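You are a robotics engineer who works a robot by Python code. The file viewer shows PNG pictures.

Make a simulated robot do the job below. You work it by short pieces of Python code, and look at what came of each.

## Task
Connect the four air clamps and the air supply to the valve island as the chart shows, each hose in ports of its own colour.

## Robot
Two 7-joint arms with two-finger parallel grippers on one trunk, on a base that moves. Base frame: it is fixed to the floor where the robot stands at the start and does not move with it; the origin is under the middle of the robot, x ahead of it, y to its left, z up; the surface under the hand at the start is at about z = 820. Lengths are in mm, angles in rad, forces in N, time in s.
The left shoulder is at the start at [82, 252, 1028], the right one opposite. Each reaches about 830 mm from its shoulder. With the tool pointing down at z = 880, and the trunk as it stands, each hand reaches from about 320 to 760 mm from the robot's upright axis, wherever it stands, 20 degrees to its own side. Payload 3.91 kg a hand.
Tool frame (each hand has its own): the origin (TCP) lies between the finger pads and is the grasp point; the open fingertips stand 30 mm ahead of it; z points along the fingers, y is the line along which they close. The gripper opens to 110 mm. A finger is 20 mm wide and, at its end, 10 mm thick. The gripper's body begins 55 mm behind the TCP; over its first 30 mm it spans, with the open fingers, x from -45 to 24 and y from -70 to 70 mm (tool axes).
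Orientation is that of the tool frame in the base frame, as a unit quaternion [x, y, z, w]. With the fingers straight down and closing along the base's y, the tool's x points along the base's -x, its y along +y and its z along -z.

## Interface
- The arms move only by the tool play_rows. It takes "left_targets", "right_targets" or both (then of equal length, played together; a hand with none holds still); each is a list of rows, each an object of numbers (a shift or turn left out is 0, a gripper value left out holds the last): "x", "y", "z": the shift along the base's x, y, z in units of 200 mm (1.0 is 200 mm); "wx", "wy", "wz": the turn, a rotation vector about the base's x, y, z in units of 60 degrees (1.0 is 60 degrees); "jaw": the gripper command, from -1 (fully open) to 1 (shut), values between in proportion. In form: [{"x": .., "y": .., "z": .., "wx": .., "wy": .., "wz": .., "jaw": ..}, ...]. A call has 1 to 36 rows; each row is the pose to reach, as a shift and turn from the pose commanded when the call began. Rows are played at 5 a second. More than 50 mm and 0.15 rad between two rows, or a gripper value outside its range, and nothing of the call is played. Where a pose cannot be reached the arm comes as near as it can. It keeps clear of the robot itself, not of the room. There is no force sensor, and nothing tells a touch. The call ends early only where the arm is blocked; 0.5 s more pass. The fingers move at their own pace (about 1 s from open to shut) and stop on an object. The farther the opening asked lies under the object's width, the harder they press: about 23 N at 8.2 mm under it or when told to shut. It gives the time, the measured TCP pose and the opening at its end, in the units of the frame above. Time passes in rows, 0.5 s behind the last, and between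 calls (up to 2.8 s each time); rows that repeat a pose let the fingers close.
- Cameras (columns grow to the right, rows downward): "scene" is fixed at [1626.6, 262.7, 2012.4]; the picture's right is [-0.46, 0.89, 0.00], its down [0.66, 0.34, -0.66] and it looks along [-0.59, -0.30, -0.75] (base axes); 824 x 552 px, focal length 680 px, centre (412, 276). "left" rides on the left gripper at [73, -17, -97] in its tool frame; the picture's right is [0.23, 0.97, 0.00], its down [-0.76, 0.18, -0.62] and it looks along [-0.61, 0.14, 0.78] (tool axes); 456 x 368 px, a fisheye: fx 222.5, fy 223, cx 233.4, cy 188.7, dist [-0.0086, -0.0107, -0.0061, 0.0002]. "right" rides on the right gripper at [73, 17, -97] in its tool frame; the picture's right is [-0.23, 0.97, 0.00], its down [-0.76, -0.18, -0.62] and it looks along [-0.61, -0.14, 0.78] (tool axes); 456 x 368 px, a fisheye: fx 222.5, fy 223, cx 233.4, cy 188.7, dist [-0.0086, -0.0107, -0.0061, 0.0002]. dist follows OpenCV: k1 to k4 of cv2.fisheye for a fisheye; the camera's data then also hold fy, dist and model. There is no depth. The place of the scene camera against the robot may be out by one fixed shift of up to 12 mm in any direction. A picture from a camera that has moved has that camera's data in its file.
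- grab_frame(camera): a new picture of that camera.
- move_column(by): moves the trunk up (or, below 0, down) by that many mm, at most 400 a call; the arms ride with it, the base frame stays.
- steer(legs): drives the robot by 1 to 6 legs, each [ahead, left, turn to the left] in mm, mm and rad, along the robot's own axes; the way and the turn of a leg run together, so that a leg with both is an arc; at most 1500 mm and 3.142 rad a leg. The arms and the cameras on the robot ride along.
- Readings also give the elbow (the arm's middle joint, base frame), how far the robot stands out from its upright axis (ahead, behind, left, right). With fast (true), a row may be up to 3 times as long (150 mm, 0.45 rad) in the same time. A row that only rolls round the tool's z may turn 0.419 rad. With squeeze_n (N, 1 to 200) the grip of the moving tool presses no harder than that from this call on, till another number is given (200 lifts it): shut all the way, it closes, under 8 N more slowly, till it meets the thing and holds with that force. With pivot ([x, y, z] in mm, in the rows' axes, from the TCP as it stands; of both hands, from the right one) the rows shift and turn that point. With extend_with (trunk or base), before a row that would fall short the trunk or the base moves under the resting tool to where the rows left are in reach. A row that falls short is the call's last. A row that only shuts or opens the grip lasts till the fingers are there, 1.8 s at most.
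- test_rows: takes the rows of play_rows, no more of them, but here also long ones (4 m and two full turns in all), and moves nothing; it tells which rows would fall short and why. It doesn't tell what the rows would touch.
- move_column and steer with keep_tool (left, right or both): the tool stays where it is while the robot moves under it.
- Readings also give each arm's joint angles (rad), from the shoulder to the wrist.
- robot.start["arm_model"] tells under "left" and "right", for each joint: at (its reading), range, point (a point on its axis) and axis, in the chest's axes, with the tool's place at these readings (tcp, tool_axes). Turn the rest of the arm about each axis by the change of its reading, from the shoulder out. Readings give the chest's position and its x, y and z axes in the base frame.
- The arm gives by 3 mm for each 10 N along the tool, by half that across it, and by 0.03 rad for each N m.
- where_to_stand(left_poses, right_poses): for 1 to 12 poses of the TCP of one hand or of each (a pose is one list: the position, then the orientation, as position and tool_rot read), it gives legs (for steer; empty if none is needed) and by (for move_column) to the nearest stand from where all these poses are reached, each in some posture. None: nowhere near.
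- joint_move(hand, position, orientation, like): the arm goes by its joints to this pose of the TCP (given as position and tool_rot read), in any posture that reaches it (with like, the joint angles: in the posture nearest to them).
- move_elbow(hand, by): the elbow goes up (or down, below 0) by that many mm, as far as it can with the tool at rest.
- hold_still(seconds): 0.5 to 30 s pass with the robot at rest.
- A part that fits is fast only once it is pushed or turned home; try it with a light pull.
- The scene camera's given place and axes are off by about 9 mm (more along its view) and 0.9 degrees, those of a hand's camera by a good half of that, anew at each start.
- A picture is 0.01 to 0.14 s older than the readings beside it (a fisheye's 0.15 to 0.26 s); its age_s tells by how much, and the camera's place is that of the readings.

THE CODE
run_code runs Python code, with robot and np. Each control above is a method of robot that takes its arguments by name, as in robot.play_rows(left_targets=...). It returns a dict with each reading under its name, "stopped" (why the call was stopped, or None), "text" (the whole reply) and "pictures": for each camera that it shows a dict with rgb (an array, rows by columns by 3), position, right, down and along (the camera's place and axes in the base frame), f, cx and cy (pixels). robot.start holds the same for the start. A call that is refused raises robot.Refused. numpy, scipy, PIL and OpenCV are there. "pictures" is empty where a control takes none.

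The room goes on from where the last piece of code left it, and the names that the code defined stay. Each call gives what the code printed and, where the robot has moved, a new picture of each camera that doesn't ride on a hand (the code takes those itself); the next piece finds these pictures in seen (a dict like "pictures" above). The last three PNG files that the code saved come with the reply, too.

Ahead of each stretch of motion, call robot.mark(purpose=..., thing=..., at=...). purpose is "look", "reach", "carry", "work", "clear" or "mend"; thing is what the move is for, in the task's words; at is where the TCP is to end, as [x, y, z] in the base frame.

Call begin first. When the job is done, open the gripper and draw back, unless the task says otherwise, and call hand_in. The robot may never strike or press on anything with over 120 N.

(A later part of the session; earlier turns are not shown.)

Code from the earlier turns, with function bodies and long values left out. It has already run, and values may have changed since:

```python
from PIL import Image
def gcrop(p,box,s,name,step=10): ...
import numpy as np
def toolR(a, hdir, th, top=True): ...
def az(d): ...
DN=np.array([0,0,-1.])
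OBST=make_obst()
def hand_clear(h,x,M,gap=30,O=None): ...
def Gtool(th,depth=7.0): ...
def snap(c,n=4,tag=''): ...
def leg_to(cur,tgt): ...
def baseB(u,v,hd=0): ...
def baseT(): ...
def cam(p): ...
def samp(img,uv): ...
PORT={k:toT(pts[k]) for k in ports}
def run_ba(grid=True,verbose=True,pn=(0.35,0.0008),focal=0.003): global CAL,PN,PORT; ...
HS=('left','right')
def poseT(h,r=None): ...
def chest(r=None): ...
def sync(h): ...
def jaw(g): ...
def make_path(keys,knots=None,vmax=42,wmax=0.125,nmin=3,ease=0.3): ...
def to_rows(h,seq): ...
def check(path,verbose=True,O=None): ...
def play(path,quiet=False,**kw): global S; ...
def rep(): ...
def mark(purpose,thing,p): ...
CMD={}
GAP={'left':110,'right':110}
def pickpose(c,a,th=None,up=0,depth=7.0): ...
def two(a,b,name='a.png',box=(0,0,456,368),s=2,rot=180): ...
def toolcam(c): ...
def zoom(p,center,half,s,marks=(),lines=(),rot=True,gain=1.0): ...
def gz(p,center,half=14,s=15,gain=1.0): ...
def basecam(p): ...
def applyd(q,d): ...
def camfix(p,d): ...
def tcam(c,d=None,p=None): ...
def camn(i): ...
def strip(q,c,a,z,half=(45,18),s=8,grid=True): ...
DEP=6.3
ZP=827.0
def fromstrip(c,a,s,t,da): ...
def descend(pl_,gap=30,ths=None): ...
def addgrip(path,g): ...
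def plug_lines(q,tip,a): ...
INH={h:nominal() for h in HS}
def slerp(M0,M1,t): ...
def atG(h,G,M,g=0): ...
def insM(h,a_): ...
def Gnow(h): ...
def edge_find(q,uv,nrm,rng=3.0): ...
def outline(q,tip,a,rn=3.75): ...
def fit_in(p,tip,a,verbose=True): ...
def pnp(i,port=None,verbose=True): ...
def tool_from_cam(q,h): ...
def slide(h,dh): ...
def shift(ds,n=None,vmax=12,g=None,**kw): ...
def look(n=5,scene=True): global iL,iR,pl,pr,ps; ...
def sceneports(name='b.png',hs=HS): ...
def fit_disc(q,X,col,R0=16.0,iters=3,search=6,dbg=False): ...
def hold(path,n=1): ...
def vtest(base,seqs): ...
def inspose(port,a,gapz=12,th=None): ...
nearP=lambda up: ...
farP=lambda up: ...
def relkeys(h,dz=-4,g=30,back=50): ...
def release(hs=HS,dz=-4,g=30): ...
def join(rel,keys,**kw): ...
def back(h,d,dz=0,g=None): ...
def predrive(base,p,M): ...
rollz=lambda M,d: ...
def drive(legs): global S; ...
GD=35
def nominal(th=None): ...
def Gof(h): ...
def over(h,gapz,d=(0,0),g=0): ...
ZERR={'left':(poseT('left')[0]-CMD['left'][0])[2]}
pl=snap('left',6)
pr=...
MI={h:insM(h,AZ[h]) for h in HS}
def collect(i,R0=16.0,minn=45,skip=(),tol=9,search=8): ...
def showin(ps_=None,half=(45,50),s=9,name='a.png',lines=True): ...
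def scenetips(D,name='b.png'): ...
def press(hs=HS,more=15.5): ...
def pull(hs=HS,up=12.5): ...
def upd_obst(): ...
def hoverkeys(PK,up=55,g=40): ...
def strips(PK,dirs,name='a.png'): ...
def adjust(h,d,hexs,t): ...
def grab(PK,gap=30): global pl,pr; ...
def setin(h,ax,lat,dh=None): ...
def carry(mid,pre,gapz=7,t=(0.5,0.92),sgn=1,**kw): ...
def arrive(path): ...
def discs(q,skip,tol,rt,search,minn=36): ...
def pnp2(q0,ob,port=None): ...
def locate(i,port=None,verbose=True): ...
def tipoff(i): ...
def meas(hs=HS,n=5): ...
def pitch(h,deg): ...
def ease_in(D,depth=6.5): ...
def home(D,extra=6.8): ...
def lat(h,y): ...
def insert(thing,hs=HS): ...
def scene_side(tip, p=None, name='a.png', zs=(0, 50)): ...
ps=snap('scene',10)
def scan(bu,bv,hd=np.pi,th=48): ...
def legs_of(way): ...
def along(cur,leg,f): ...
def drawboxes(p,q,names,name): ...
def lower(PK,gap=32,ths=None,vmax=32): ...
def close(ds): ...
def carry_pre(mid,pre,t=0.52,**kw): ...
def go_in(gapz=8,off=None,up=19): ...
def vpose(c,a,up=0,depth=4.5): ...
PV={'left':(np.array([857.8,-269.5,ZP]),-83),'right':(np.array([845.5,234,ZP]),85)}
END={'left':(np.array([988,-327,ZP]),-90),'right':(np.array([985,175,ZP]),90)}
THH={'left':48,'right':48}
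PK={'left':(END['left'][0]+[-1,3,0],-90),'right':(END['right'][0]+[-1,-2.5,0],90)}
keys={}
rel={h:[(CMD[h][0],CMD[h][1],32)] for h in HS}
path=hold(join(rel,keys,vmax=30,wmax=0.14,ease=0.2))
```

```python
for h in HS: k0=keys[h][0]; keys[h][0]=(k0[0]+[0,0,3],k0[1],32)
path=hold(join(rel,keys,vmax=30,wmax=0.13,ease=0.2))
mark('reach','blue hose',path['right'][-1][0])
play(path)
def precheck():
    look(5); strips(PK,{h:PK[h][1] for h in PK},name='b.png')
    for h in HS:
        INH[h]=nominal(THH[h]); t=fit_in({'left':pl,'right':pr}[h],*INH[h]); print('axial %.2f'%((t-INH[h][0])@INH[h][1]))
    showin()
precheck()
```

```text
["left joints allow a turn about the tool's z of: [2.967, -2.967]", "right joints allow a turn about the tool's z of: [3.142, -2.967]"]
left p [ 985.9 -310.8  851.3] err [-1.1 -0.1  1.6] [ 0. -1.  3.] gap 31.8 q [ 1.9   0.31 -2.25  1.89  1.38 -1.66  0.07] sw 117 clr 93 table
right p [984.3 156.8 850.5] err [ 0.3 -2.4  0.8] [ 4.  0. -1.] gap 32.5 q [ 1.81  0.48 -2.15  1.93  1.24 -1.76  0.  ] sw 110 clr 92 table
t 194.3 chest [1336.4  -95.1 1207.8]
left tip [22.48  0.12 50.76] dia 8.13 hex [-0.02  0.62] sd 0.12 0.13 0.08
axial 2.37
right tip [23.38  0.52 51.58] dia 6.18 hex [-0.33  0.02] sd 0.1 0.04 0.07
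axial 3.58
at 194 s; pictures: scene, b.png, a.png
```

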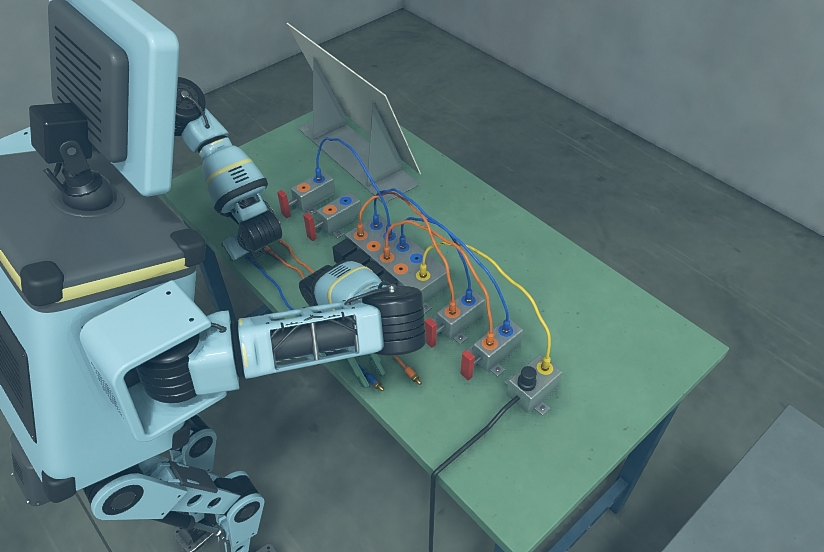

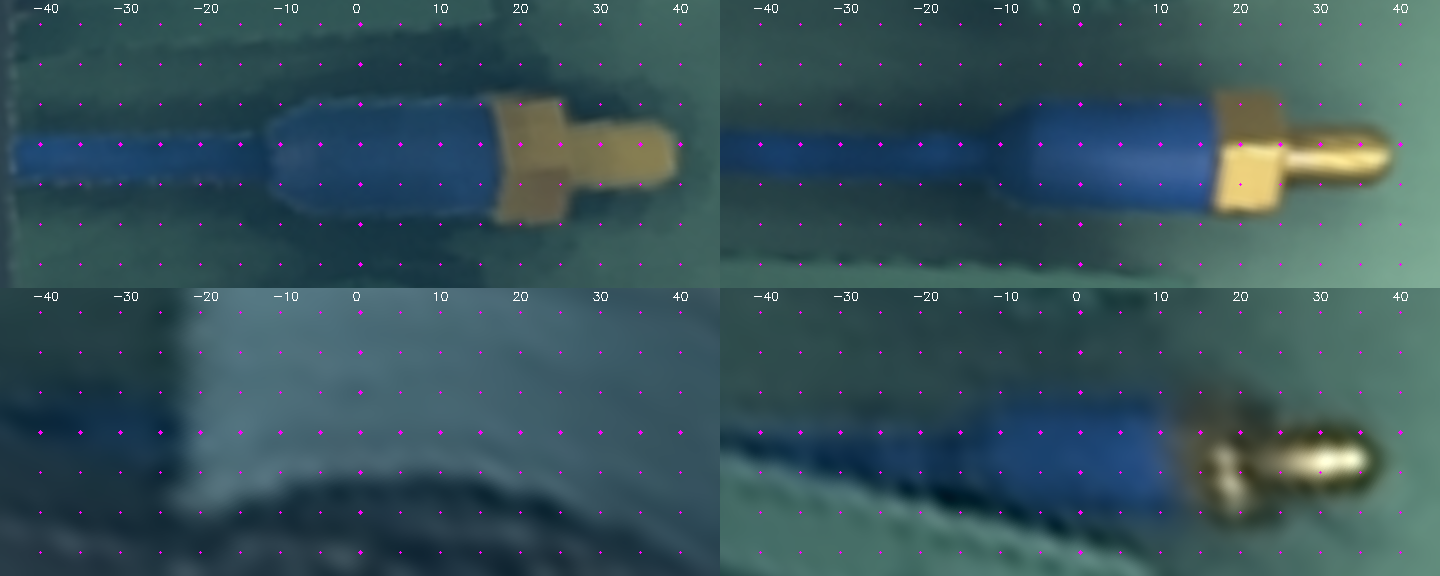

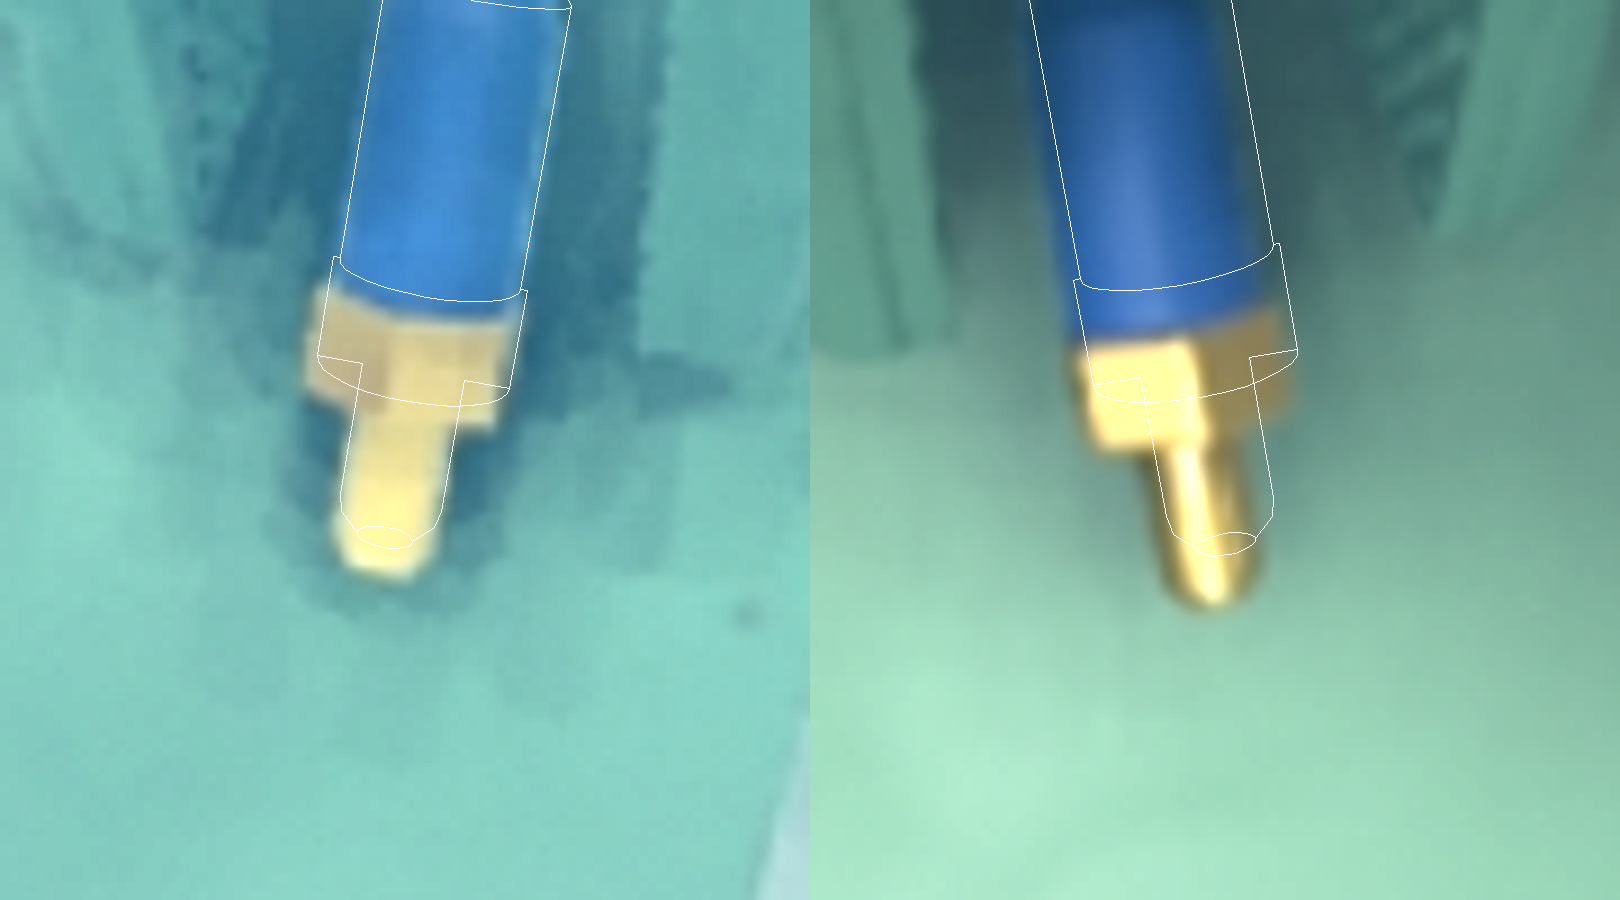

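```python
def close(ds,dz=None):
    path={}
    for h,d in ds.items():
        p,M=CMD[h]; p=p+d*az(PK[h][1])+[0,0,(dz or {}).get(h,0)]; path[h]=[(p,M,GAP[h]),(p,M,0),(p,M,0)]
    play(path); look(5)
    for h in ds:
        ZERR[h]=poseT(h)[0][2]-pickpose(*PK[h],THH[h],depth=DEP)[0][2]; t0,a=nominal(THH[h]); t=fit_in({'left':pl,'right':pr}[h],t0,a); print('axial %.2f zerr %.2f'%((t-t0)@a,ZERR[h]))
        setin(h,(t-t0)@a,np.clip(t[1],-0.4,0.4))
    showin()
close({'left':1.7,'right':2.8},{'left':-1.2,'right':-0.6})
```

```text
["left joints allow a turn about the tool's z of: [2.967, -2.967]", "right joints allow a turn about the tool's z of: [3.142, -2.967]"]
left p [ 986.5 -312.9  848.8] err [-0.5 -0.5  0.3] [ 1. -0.  1.] gap 12.8 q [ 1.9   0.31 -2.26  1.89  1.38 -1.66  0.07] sw 117 clr 92 table
right p [983.6 161.4 849.2] err [-0.4 -0.6  0.1] [ 1.  1. -4.] gap 12.9 q [ 1.81  0.49 -2.15  1.93  1.23 -1.76 -0.  ] sw 110 clr 91 table
t 195.6 chest [1336.7  -94.9 1207.9]
left tip [22.71  0.87 50.97] dia 8.23 hex [0.01 0.57] sd 0.12 0.07 0.05
axial 2.68 zerr -0.89
right tip [21.55 -0.39 49.93] dia 7.30 hex [ 0.29 -0.64] sd 0.05 0.04 0.03
axial 1.12 zerr -0.49
at 196 s; pictures: scene, a.png
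```

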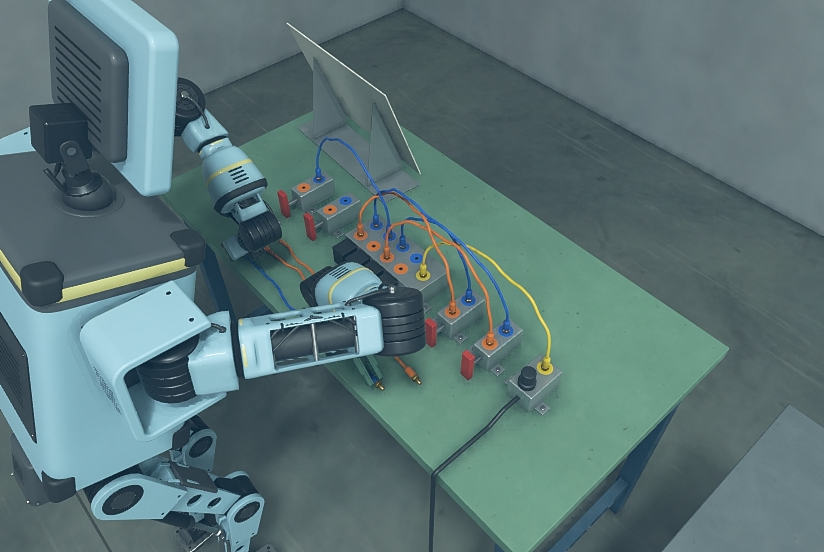

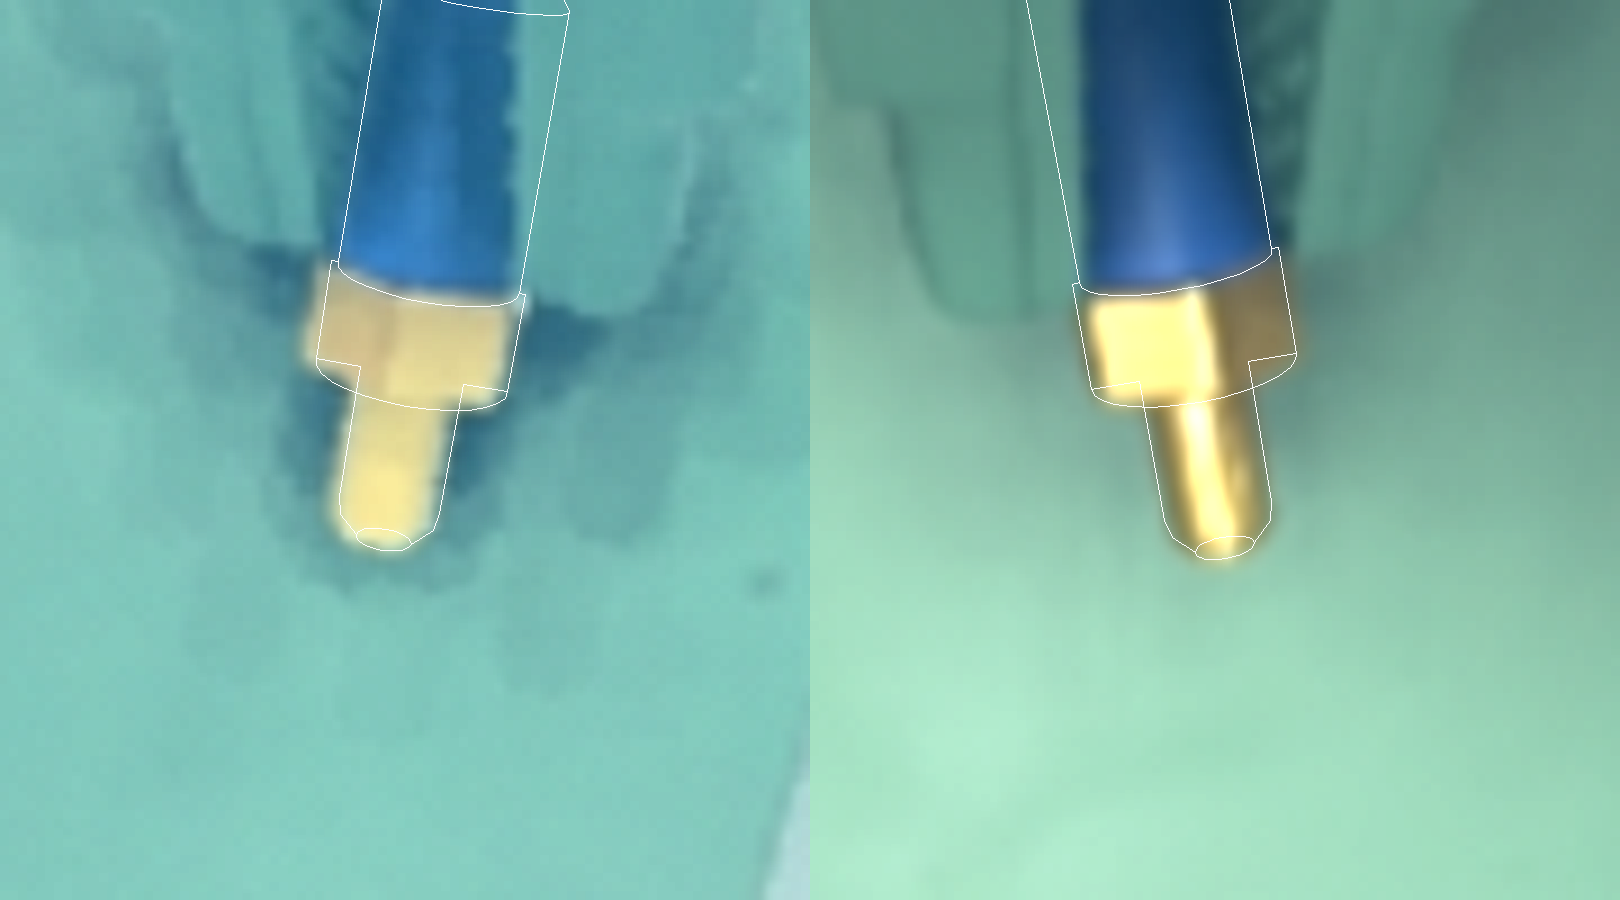

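```python
TARG={'left':'Cb','right':'1b'}
def seatscan():
  for h in HS:
    out=[]
    for a_ in (160,170,175,180,185,190,195,200):
        M=insM(h,a_); p,_,_=atG(h,PORT[TARG[h]]+[0,0,GD-14],M)
        O={k:v for k,v in OBST.items() if k not in('cl'+TARG[h][0],'island')}
        c=hand_clear(h,p,M,13,O=O); out.append((a_,round(float(c[0])),c[1]))
    print(h,out)
seatscan()
AZ={'left':190,'right':180}
path,rp=carry_pre({'left':(915,-280,950),'right':(910,100,948)},{'left':(805,-236,952),'right':(805,18,940)})
```

```text
left [(160, 20, 'redC'), (170, 16, 'redC'), (175, 16, 'redC'), (180, 16, 'redC'), (185, 19, 'redC'), (190, 24, 'redC'), (195, 31, 'redC'), (200, 29, 'plug4o')]
right [(160, 7, 'plug2o'), (170, 11, 'plug2o'), (175, 14, 'plug2o'), (180, 18, 'plug2o'), (185, 15, 'plugIy'), (190, 12, 'plugIy'), (195, 9, 'plugIy'), (200, 5, 'plugIy')]
left rows 26 arm (101, 'table', 10, 0) hand (23, 'table', 69, 0) margin 0.30 err 0.000 [ 1.85  0.56 -1.84  2.01  0.55 -1.47  1.81] sw 98
right rows 26 arm (102, 'table', 10, 0) hand (23, 'table', 69, 0) margin 0.20 err 0.000 [ 1.69  0.58 -1.7   2.01  0.45 -1.39  1.6 ] sw 90
arm-arm 98
every row is in reach
[501, 494, 486, 476, 466, 456, 446, 436, 425, 415, 404, 394, 383, 372, 360, 349, 337, 324, 312, 300, 287, 275, 264, 257, 254, 254]
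at 196 s; pictures: scene
```

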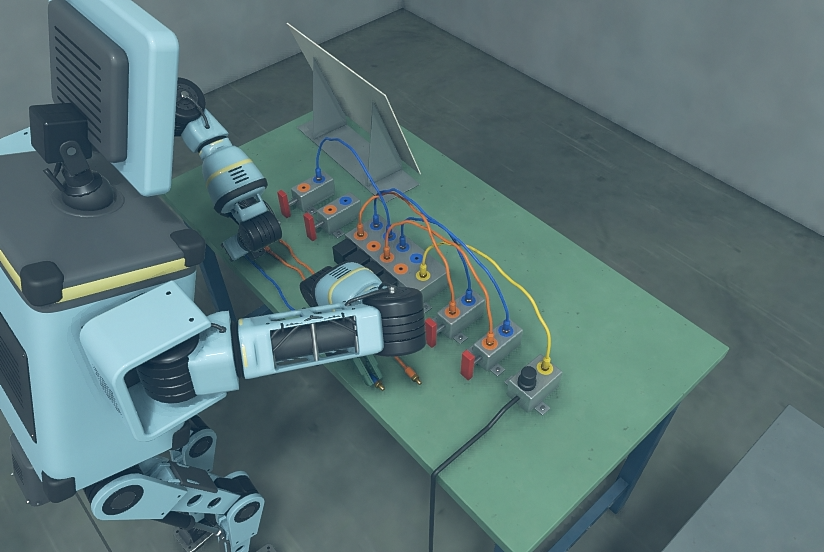

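```python
def carry_all(mid,pre,off,gapz=8,t=(0.52,0.97),**kw):
    keys={}
    for h in mid:
        MI[h]=insM(h,AZ[h]); M0_=CMD[h][1]; G0=Gnow(h); m=np.array(mid[h],float); inw=m-G0; inw[2]=0; d=np.array(off[h],float)
        keys[h]=[atG(h,G0+[0,0,22]+0.07*inw,M0_),atG(h,m,slerp(M0_,MI[h],t[0])),atG(h,pre[h],slerp(M0_,MI[h],t[1])),over(h,20,d-10*az(AZ[h])[:2]),over(h,gapz,d)]
    path=make_path(keys,vmax=42,wmax=0.14,ease=0.15)
    n=len(path['left']); out={h:[path[h][0]] for h in path}
    for i in range(1,n):
        st=max(np.linalg.norm(path[h][i][0]-path[h][i-1][0]) for h in path)
        if i>n-7 and st>24:
            for h in path: a,b=path[h][i-1],path[h][i]; out[h].append(((a[0]+b[0])/2,slerp(a[1],b[1],0.5),b[2]))
        for h in path: out[h].append(path[h][i])
    path=hold(out); rp=check(path,**kw)
    print([int(np.linalg.norm(a[0]+a[1]@Gof('left')-b[0]-b[1]@Gof('right'))) for a,b in zip(path['left'],path['right'])])
    for h in HS: print(h,[tuple(int(x) for x in p+M@Gof(h)) for p,M,g in path[h][-14:]])
    return path,rp
path,rp=carry_all({'left':(915,-280,950),'right':(910,100,948)},{'left':(815,-237,954),'right':(815,20,942)},{'left':(-1.5,1),'right':(-2.5,1.8)},gapz=9)
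ok=len(path['left'])<=36 and min(rp[h][1][0] for h in rp)>10
print(ok)
if ok:
    mark('carry','blue hose, valve 1 to clamp C',path['right'][-1][0])
    D=arrive(path)
    Image.fromarray(ps['rgb']).crop((230,100,560,380)).resize((1320,1120),Image.LANCZOS).save('b.png')
```

```text
left rows 31 arm (90, 'redC', 10, 29) hand (22, 'table', 69, 0) margin 0.30 err 0.000 [ 1.79  0.49 -1.84  1.66  0.55 -1.22  1.68] sw 99
right rows 31 arm (100, 'plug2o', 10, 30) hand (21, 'plugIy', 70, 29) margin 0.20 err 0.000 [ 1.67  0.49 -1.68  1.65  0.49 -1.16  1.47] sw 91
arm-arm 102
every row is in reach
[501, 495, 488, 478, 468, 458, 448, 437, 427, 417, 406, 395, 384, 373, 358, 342, 325, 309, 293, 279, 268, 260, 257, 257, 258, 259, 260, 261, 262, 263, 263]
left [(876, -254, 952), (867, -248, 953), (856, -244, 954), (844, -240, 954), (831, -237, 954), (816, -236, 954), (793, -238, 950), (776, -239, 946), (760, -240, 942), (748, -241, 937), (736, -242, 932), (724, -244, 924), (719, -245, 917), (719, -245, 917)]
right [(873, 54, 948), (864, 44, 947), (854, 35, 946), (843, 28, 945), (830, 22, 944), (816, 20, 942), (793, 19, 939), (777, 18, 937), (760, 18, 936), (748, 18, 933), (736, 18, 931), (724, 18, 924), (719, 18, 917), (719, 18, 917)]
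True
["left joints allow a turn about the tool's z of: [5.236, -2.618]", "right joints allow a turn about the tool's z of: [2.793, -5.061]"]
left p [ 740.2 -243.5  932.8] err [-1.1 -2.2 -0.6] [ 0. -0. -2.] gap 12.6 q [ 1.82  0.48 -1.89  1.65  0.56 -1.2   1.71] sw 102 clr 89 redC
right p [741.8  16.3 932.1] err [ 0.2 -1.7  0.2] [-0. -5.  5.] gap 0.1 q [ 1.69  0.49 -1.7   1.66  0.5  -1.15  1.48] sw 92 clr 100 plug2o
t 202.1 chest [1336.9  -95.  1208.2]
 pnp ['Cb', 'Do', 'Co'] [ 0.21 -2.73 -0.51] [-2.  -0.1 -1.2] res 0.05
left Cb tip-port [-1.63 -0.25  7.05] axis [-0.002  0.    -1.   ] tcp-cmd [-0.01 -1.28 -2.  ]
 pnp ['1b', '3o', '1o'] [-0.15 -1.17 -1.74] [0.  3.1 1.7] res 0.04
right 1b tip-port [-0.15 -0.34  7.42] axis [ 0.003 -0.002 -1.   ] tcp-cmd [ 2.21 -1.86 -1.51]
model [22.93  0.31 50.33]
left tip [22.81  0.35 50.23] dia 7.64 hex [-0.53  0.31] sd 0.08 0.08 0.04
model [21.68 -0.33 49.59]
right tip [21.95 -0.2  49.83] dia 6.96 hex [0.32 0.07] sd 0.44 0.54 0.06
at 202 s; pictures: scene, a.png, c.png, b.png
```

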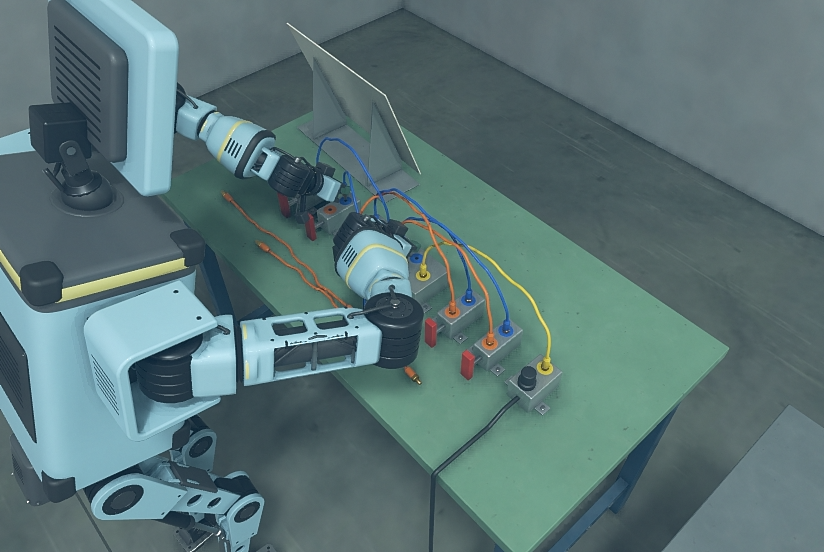

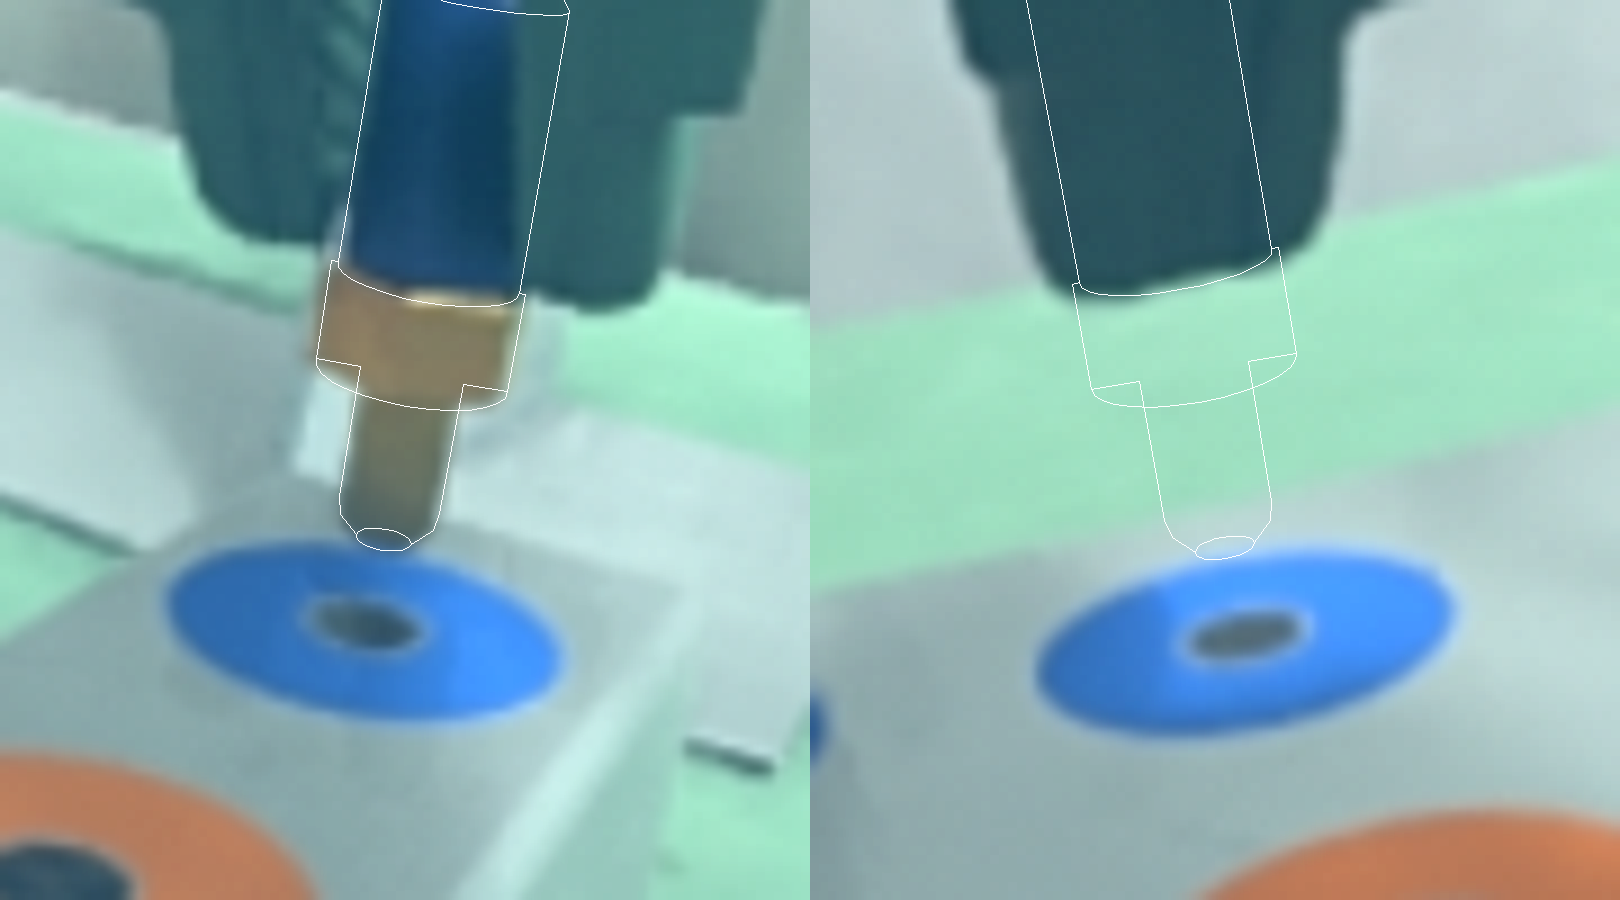

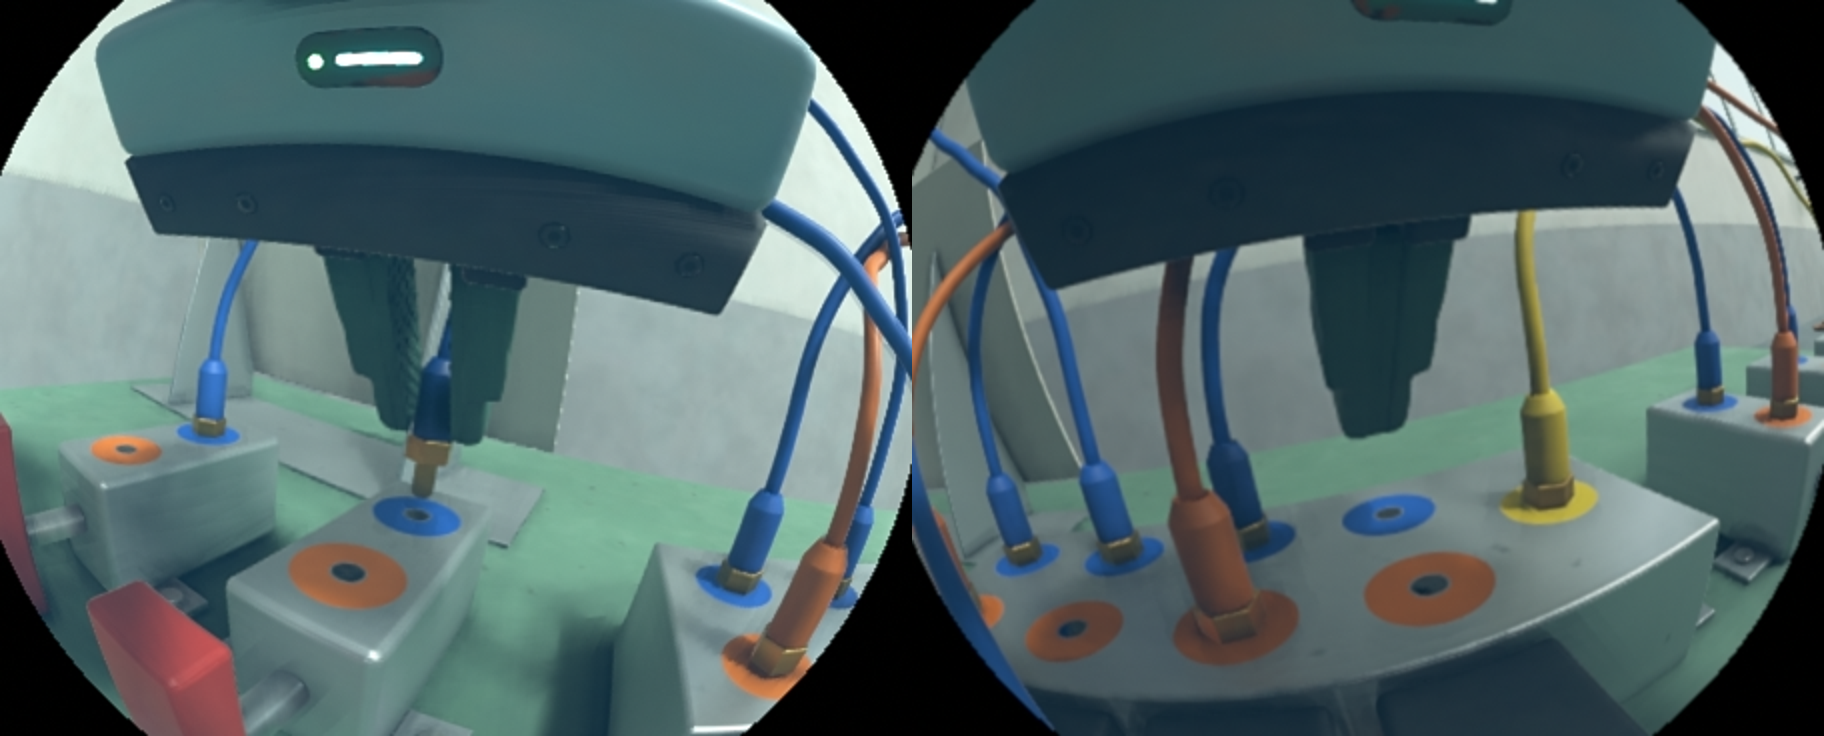

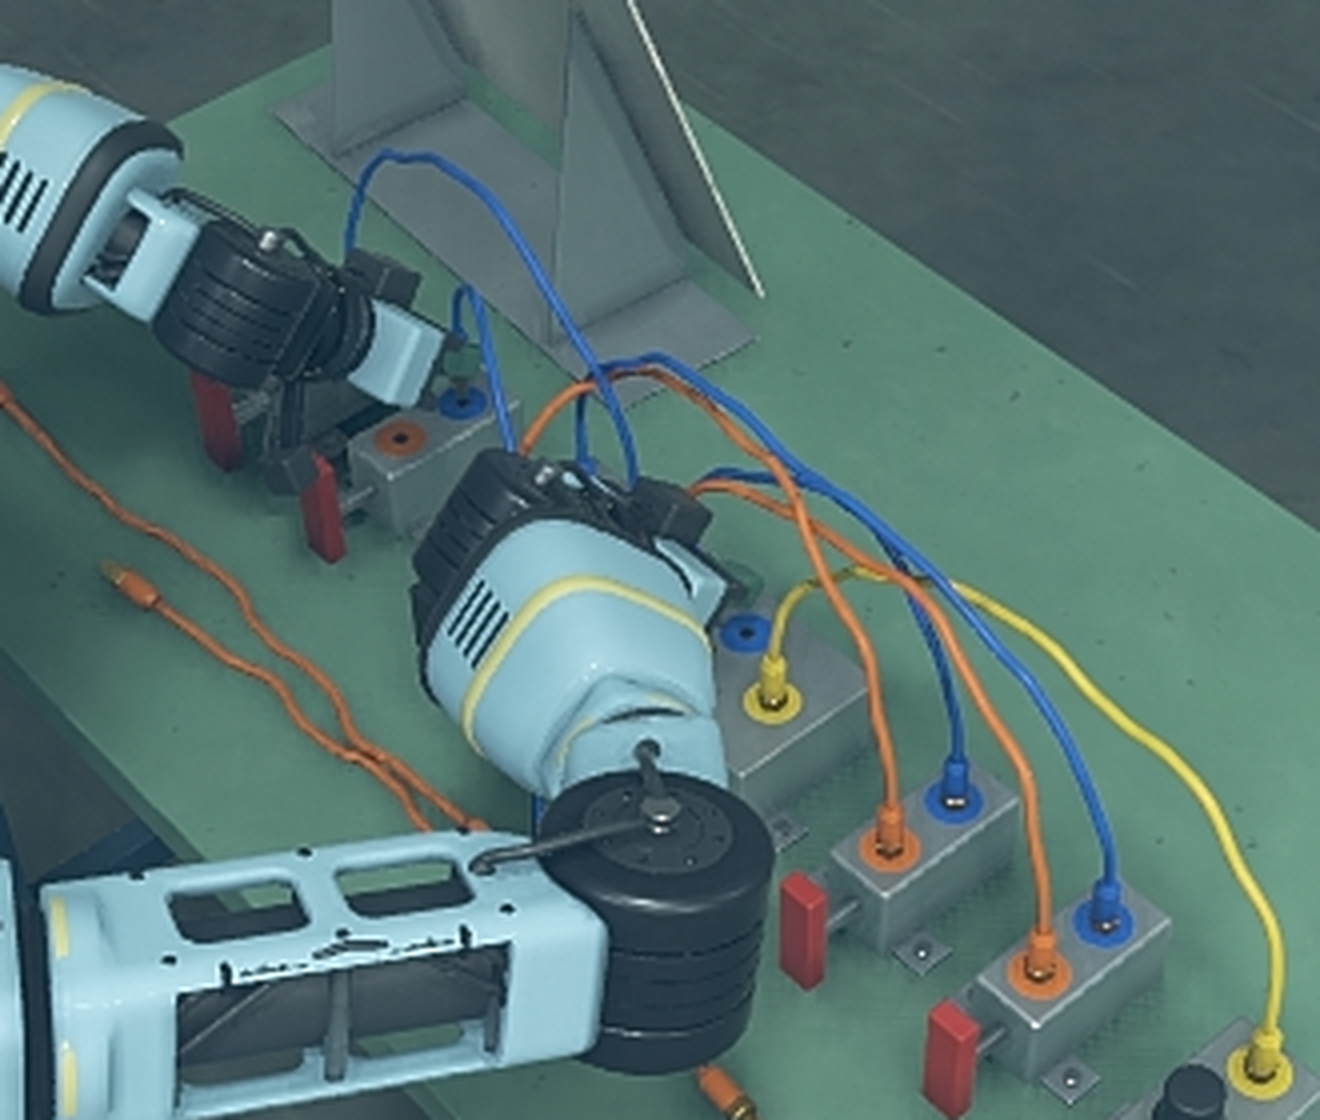

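```python
ps=snap('scene',10)
gcrop(ps,(300,200,450,400),7,'a.png')
Image.fromarray(np.hstack([np.array(Image.fromarray(p['rgb']).resize((912,736),Image.BICUBIC))[::-1,::-1] for p in (pl,pr)])).save('b.png')
for h in HS: print(h,cam({'left':pl,'right':pr}[h])['position'].round())
```

```text
left [ 859. -200.  945.]
right [858.  -3. 938.]
at 202 s; pictures: a.png, b.png
```

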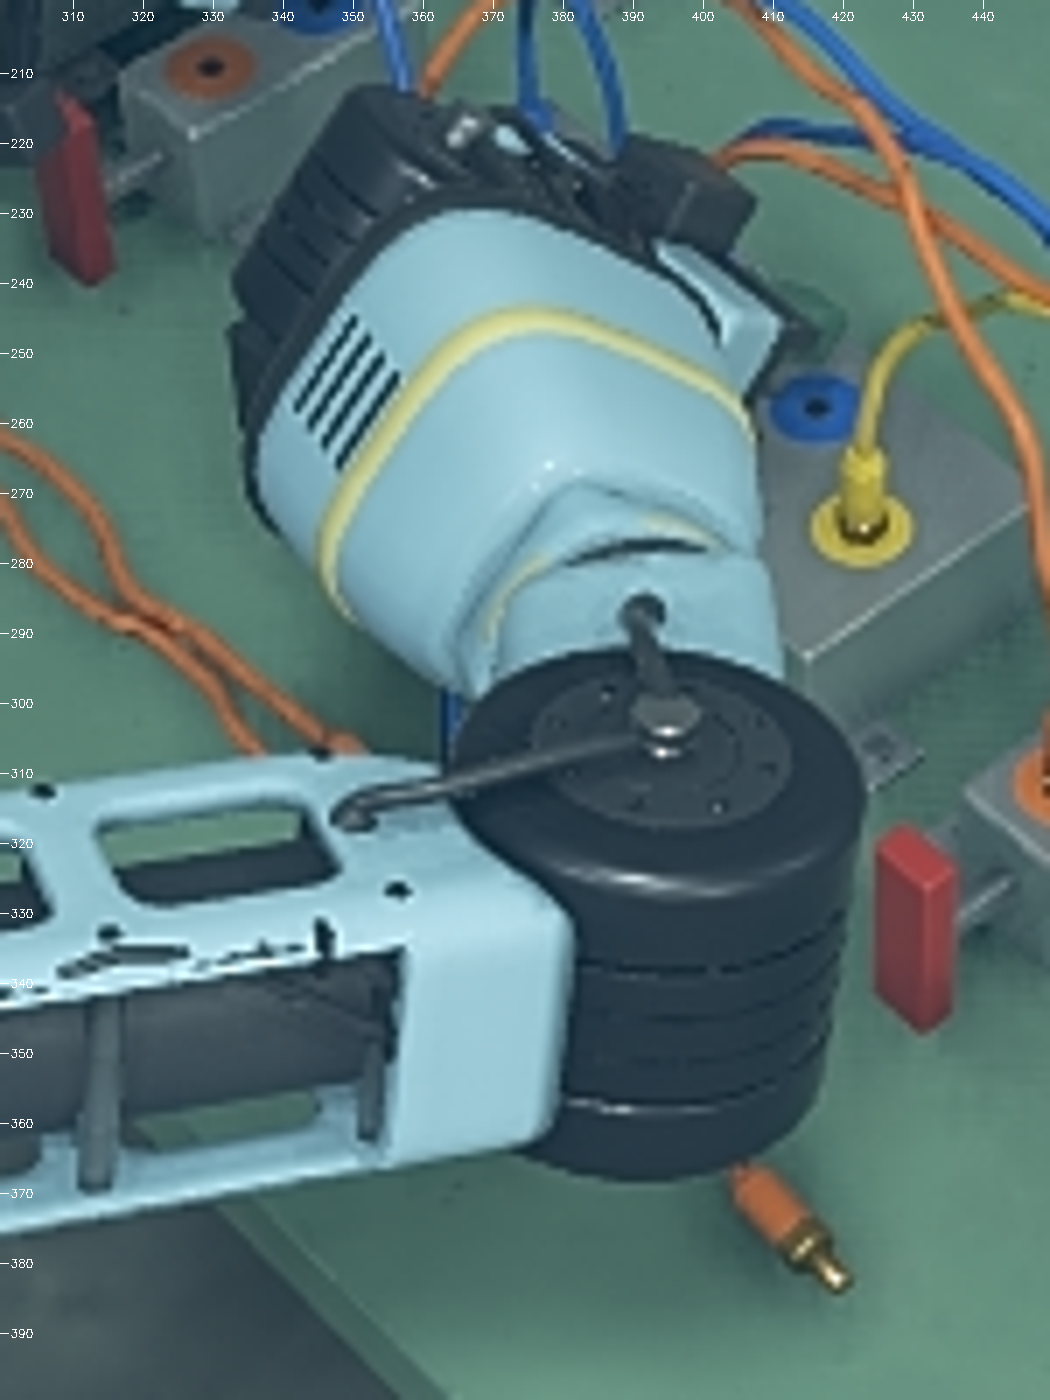

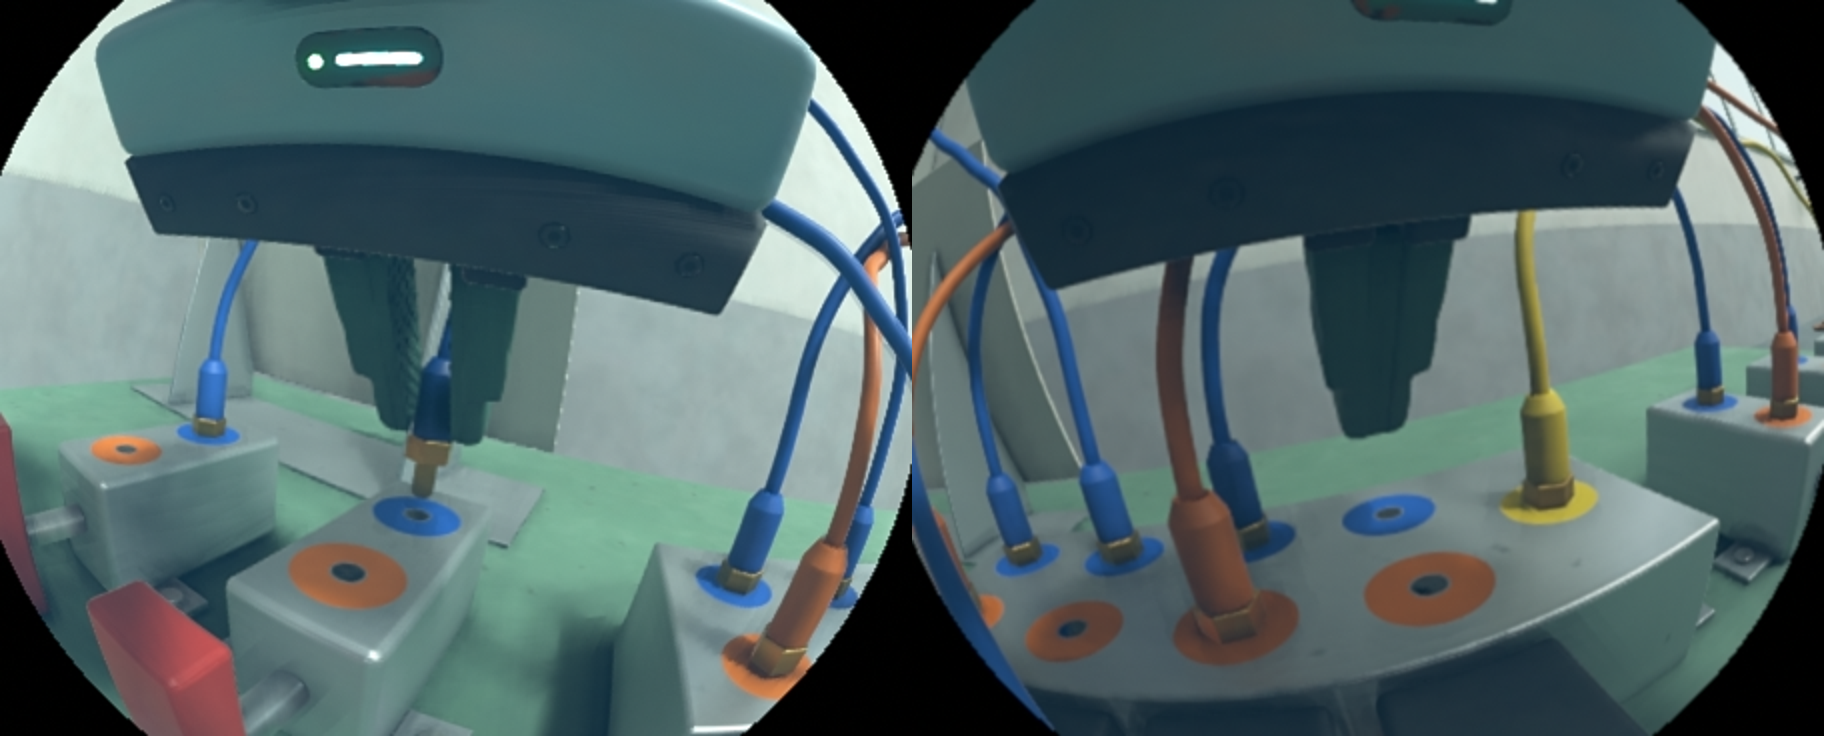

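```python
h='right'; b_=back(h,62,0,20); p2,M2=pickpose((925,75,ZP),80,48,up=130,depth=DEP)
keys={h:[b_,(np.array([850,35,990.]),slerp(b_[1],M2,0.15),36),(np.array([900,55,995.]),slerp(b_[1],M2,0.55),36),(p2,M2,36)]}
path=hold(make_path(keys,vmax=38,wmax=0.14,ease=0.2)); rp=check(path)
print([tuple(int(x) for x in p) for p,M,g in path[h]])
```

```text
right rows 25 arm (108, 'plug2o', 10, 0) hand (24, 'plugIy', 70, 0) margin 0.05 err 0.000 [ 2.    0.25 -1.94  1.65  1.62 -1.96 -0.03] sw 108
arm-arm 71
every row is in reach
[(747, 17, 938), (757, 17, 949), (771, 17, 963), (791, 18, 974), (816, 23, 983), (840, 31, 988), (854, 36, 990), (864, 40, 991), (872, 43, 992), (879, 46, 993), (886, 49, 994), (891, 51, 994), (895, 53, 994), (900, 55, 994), (903, 56, 994), (907, 57, 993), (911, 58, 992), (914, 59, 990), (917, 60, 988), (919, 61, 986), (921, 61, 983), (922, 61, 981), (922, 61, 980), (922, 61, 979), (922, 61, 979)]
at 202 s; pictures: scene
```

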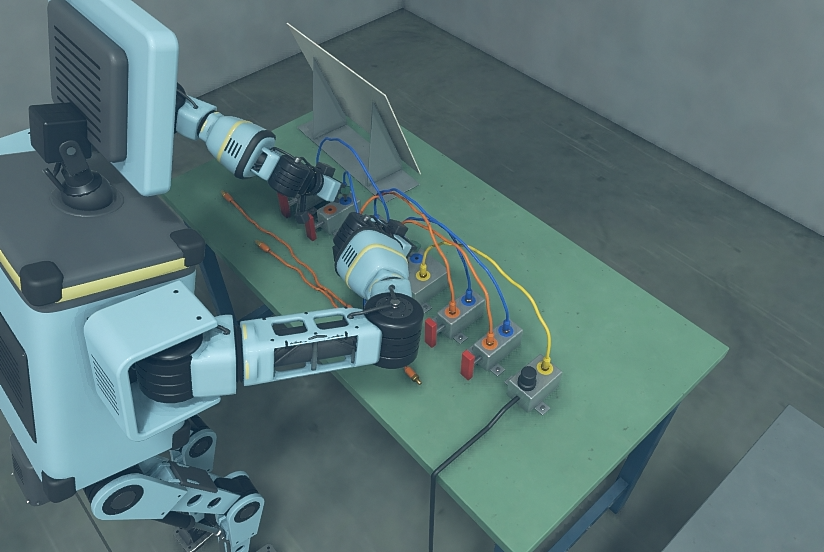

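```python
M2=toolR(az(88),DN,65,False); p2=np.array([925,75,975.])
keys={h:[b_,(np.array([850,35,990.]),slerp(b_[1],M2,0.15),36),(np.array([900,58,992.]),slerp(b_[1],M2,0.55),36),(p2,M2,36)]}
path=hold(make_path(keys,vmax=38,wmax=0.14,ease=0.2)); rp=check(path)
mark('mend','blue hose',p2)
play(path); look(5); two(pl,pr,'b.png'); gcrop(ps,(280,170,480,400),5,'a.png')
```

```text
right rows 25 arm (107, 'plug2o', 10, 0) hand (24, 'plugIy', 70, 0) margin 0.28 err 0.000 [ 2.02  0.46 -1.88  1.86  1.53 -1.73 -0.15] sw 104
arm-arm 105
every row is in reach
["right joints allow a turn about the tool's z of: [3.142, -2.793]"]
left p [ 740.2 -243.5  932.8] err [-1.1 -2.2 -0.6] [ 0. -0. -2.] gap 12.6 q [ 1.82  0.48 -1.89  1.65  0.56 -1.2   1.71] sw 102 clr 91 redC
right p [924.7  75.3 975.1] err [-0.3  0.3  0.1] [ 3. -3.  2.] gap 36.1 q [ 2.02  0.46 -1.88  1.86  1.53 -1.73 -0.15] sw 104 clr 202 plug2o
t 207.4 chest [1336.1  -95.9 1210.4]
at 207 s; pictures: scene, b.png, a.png
```

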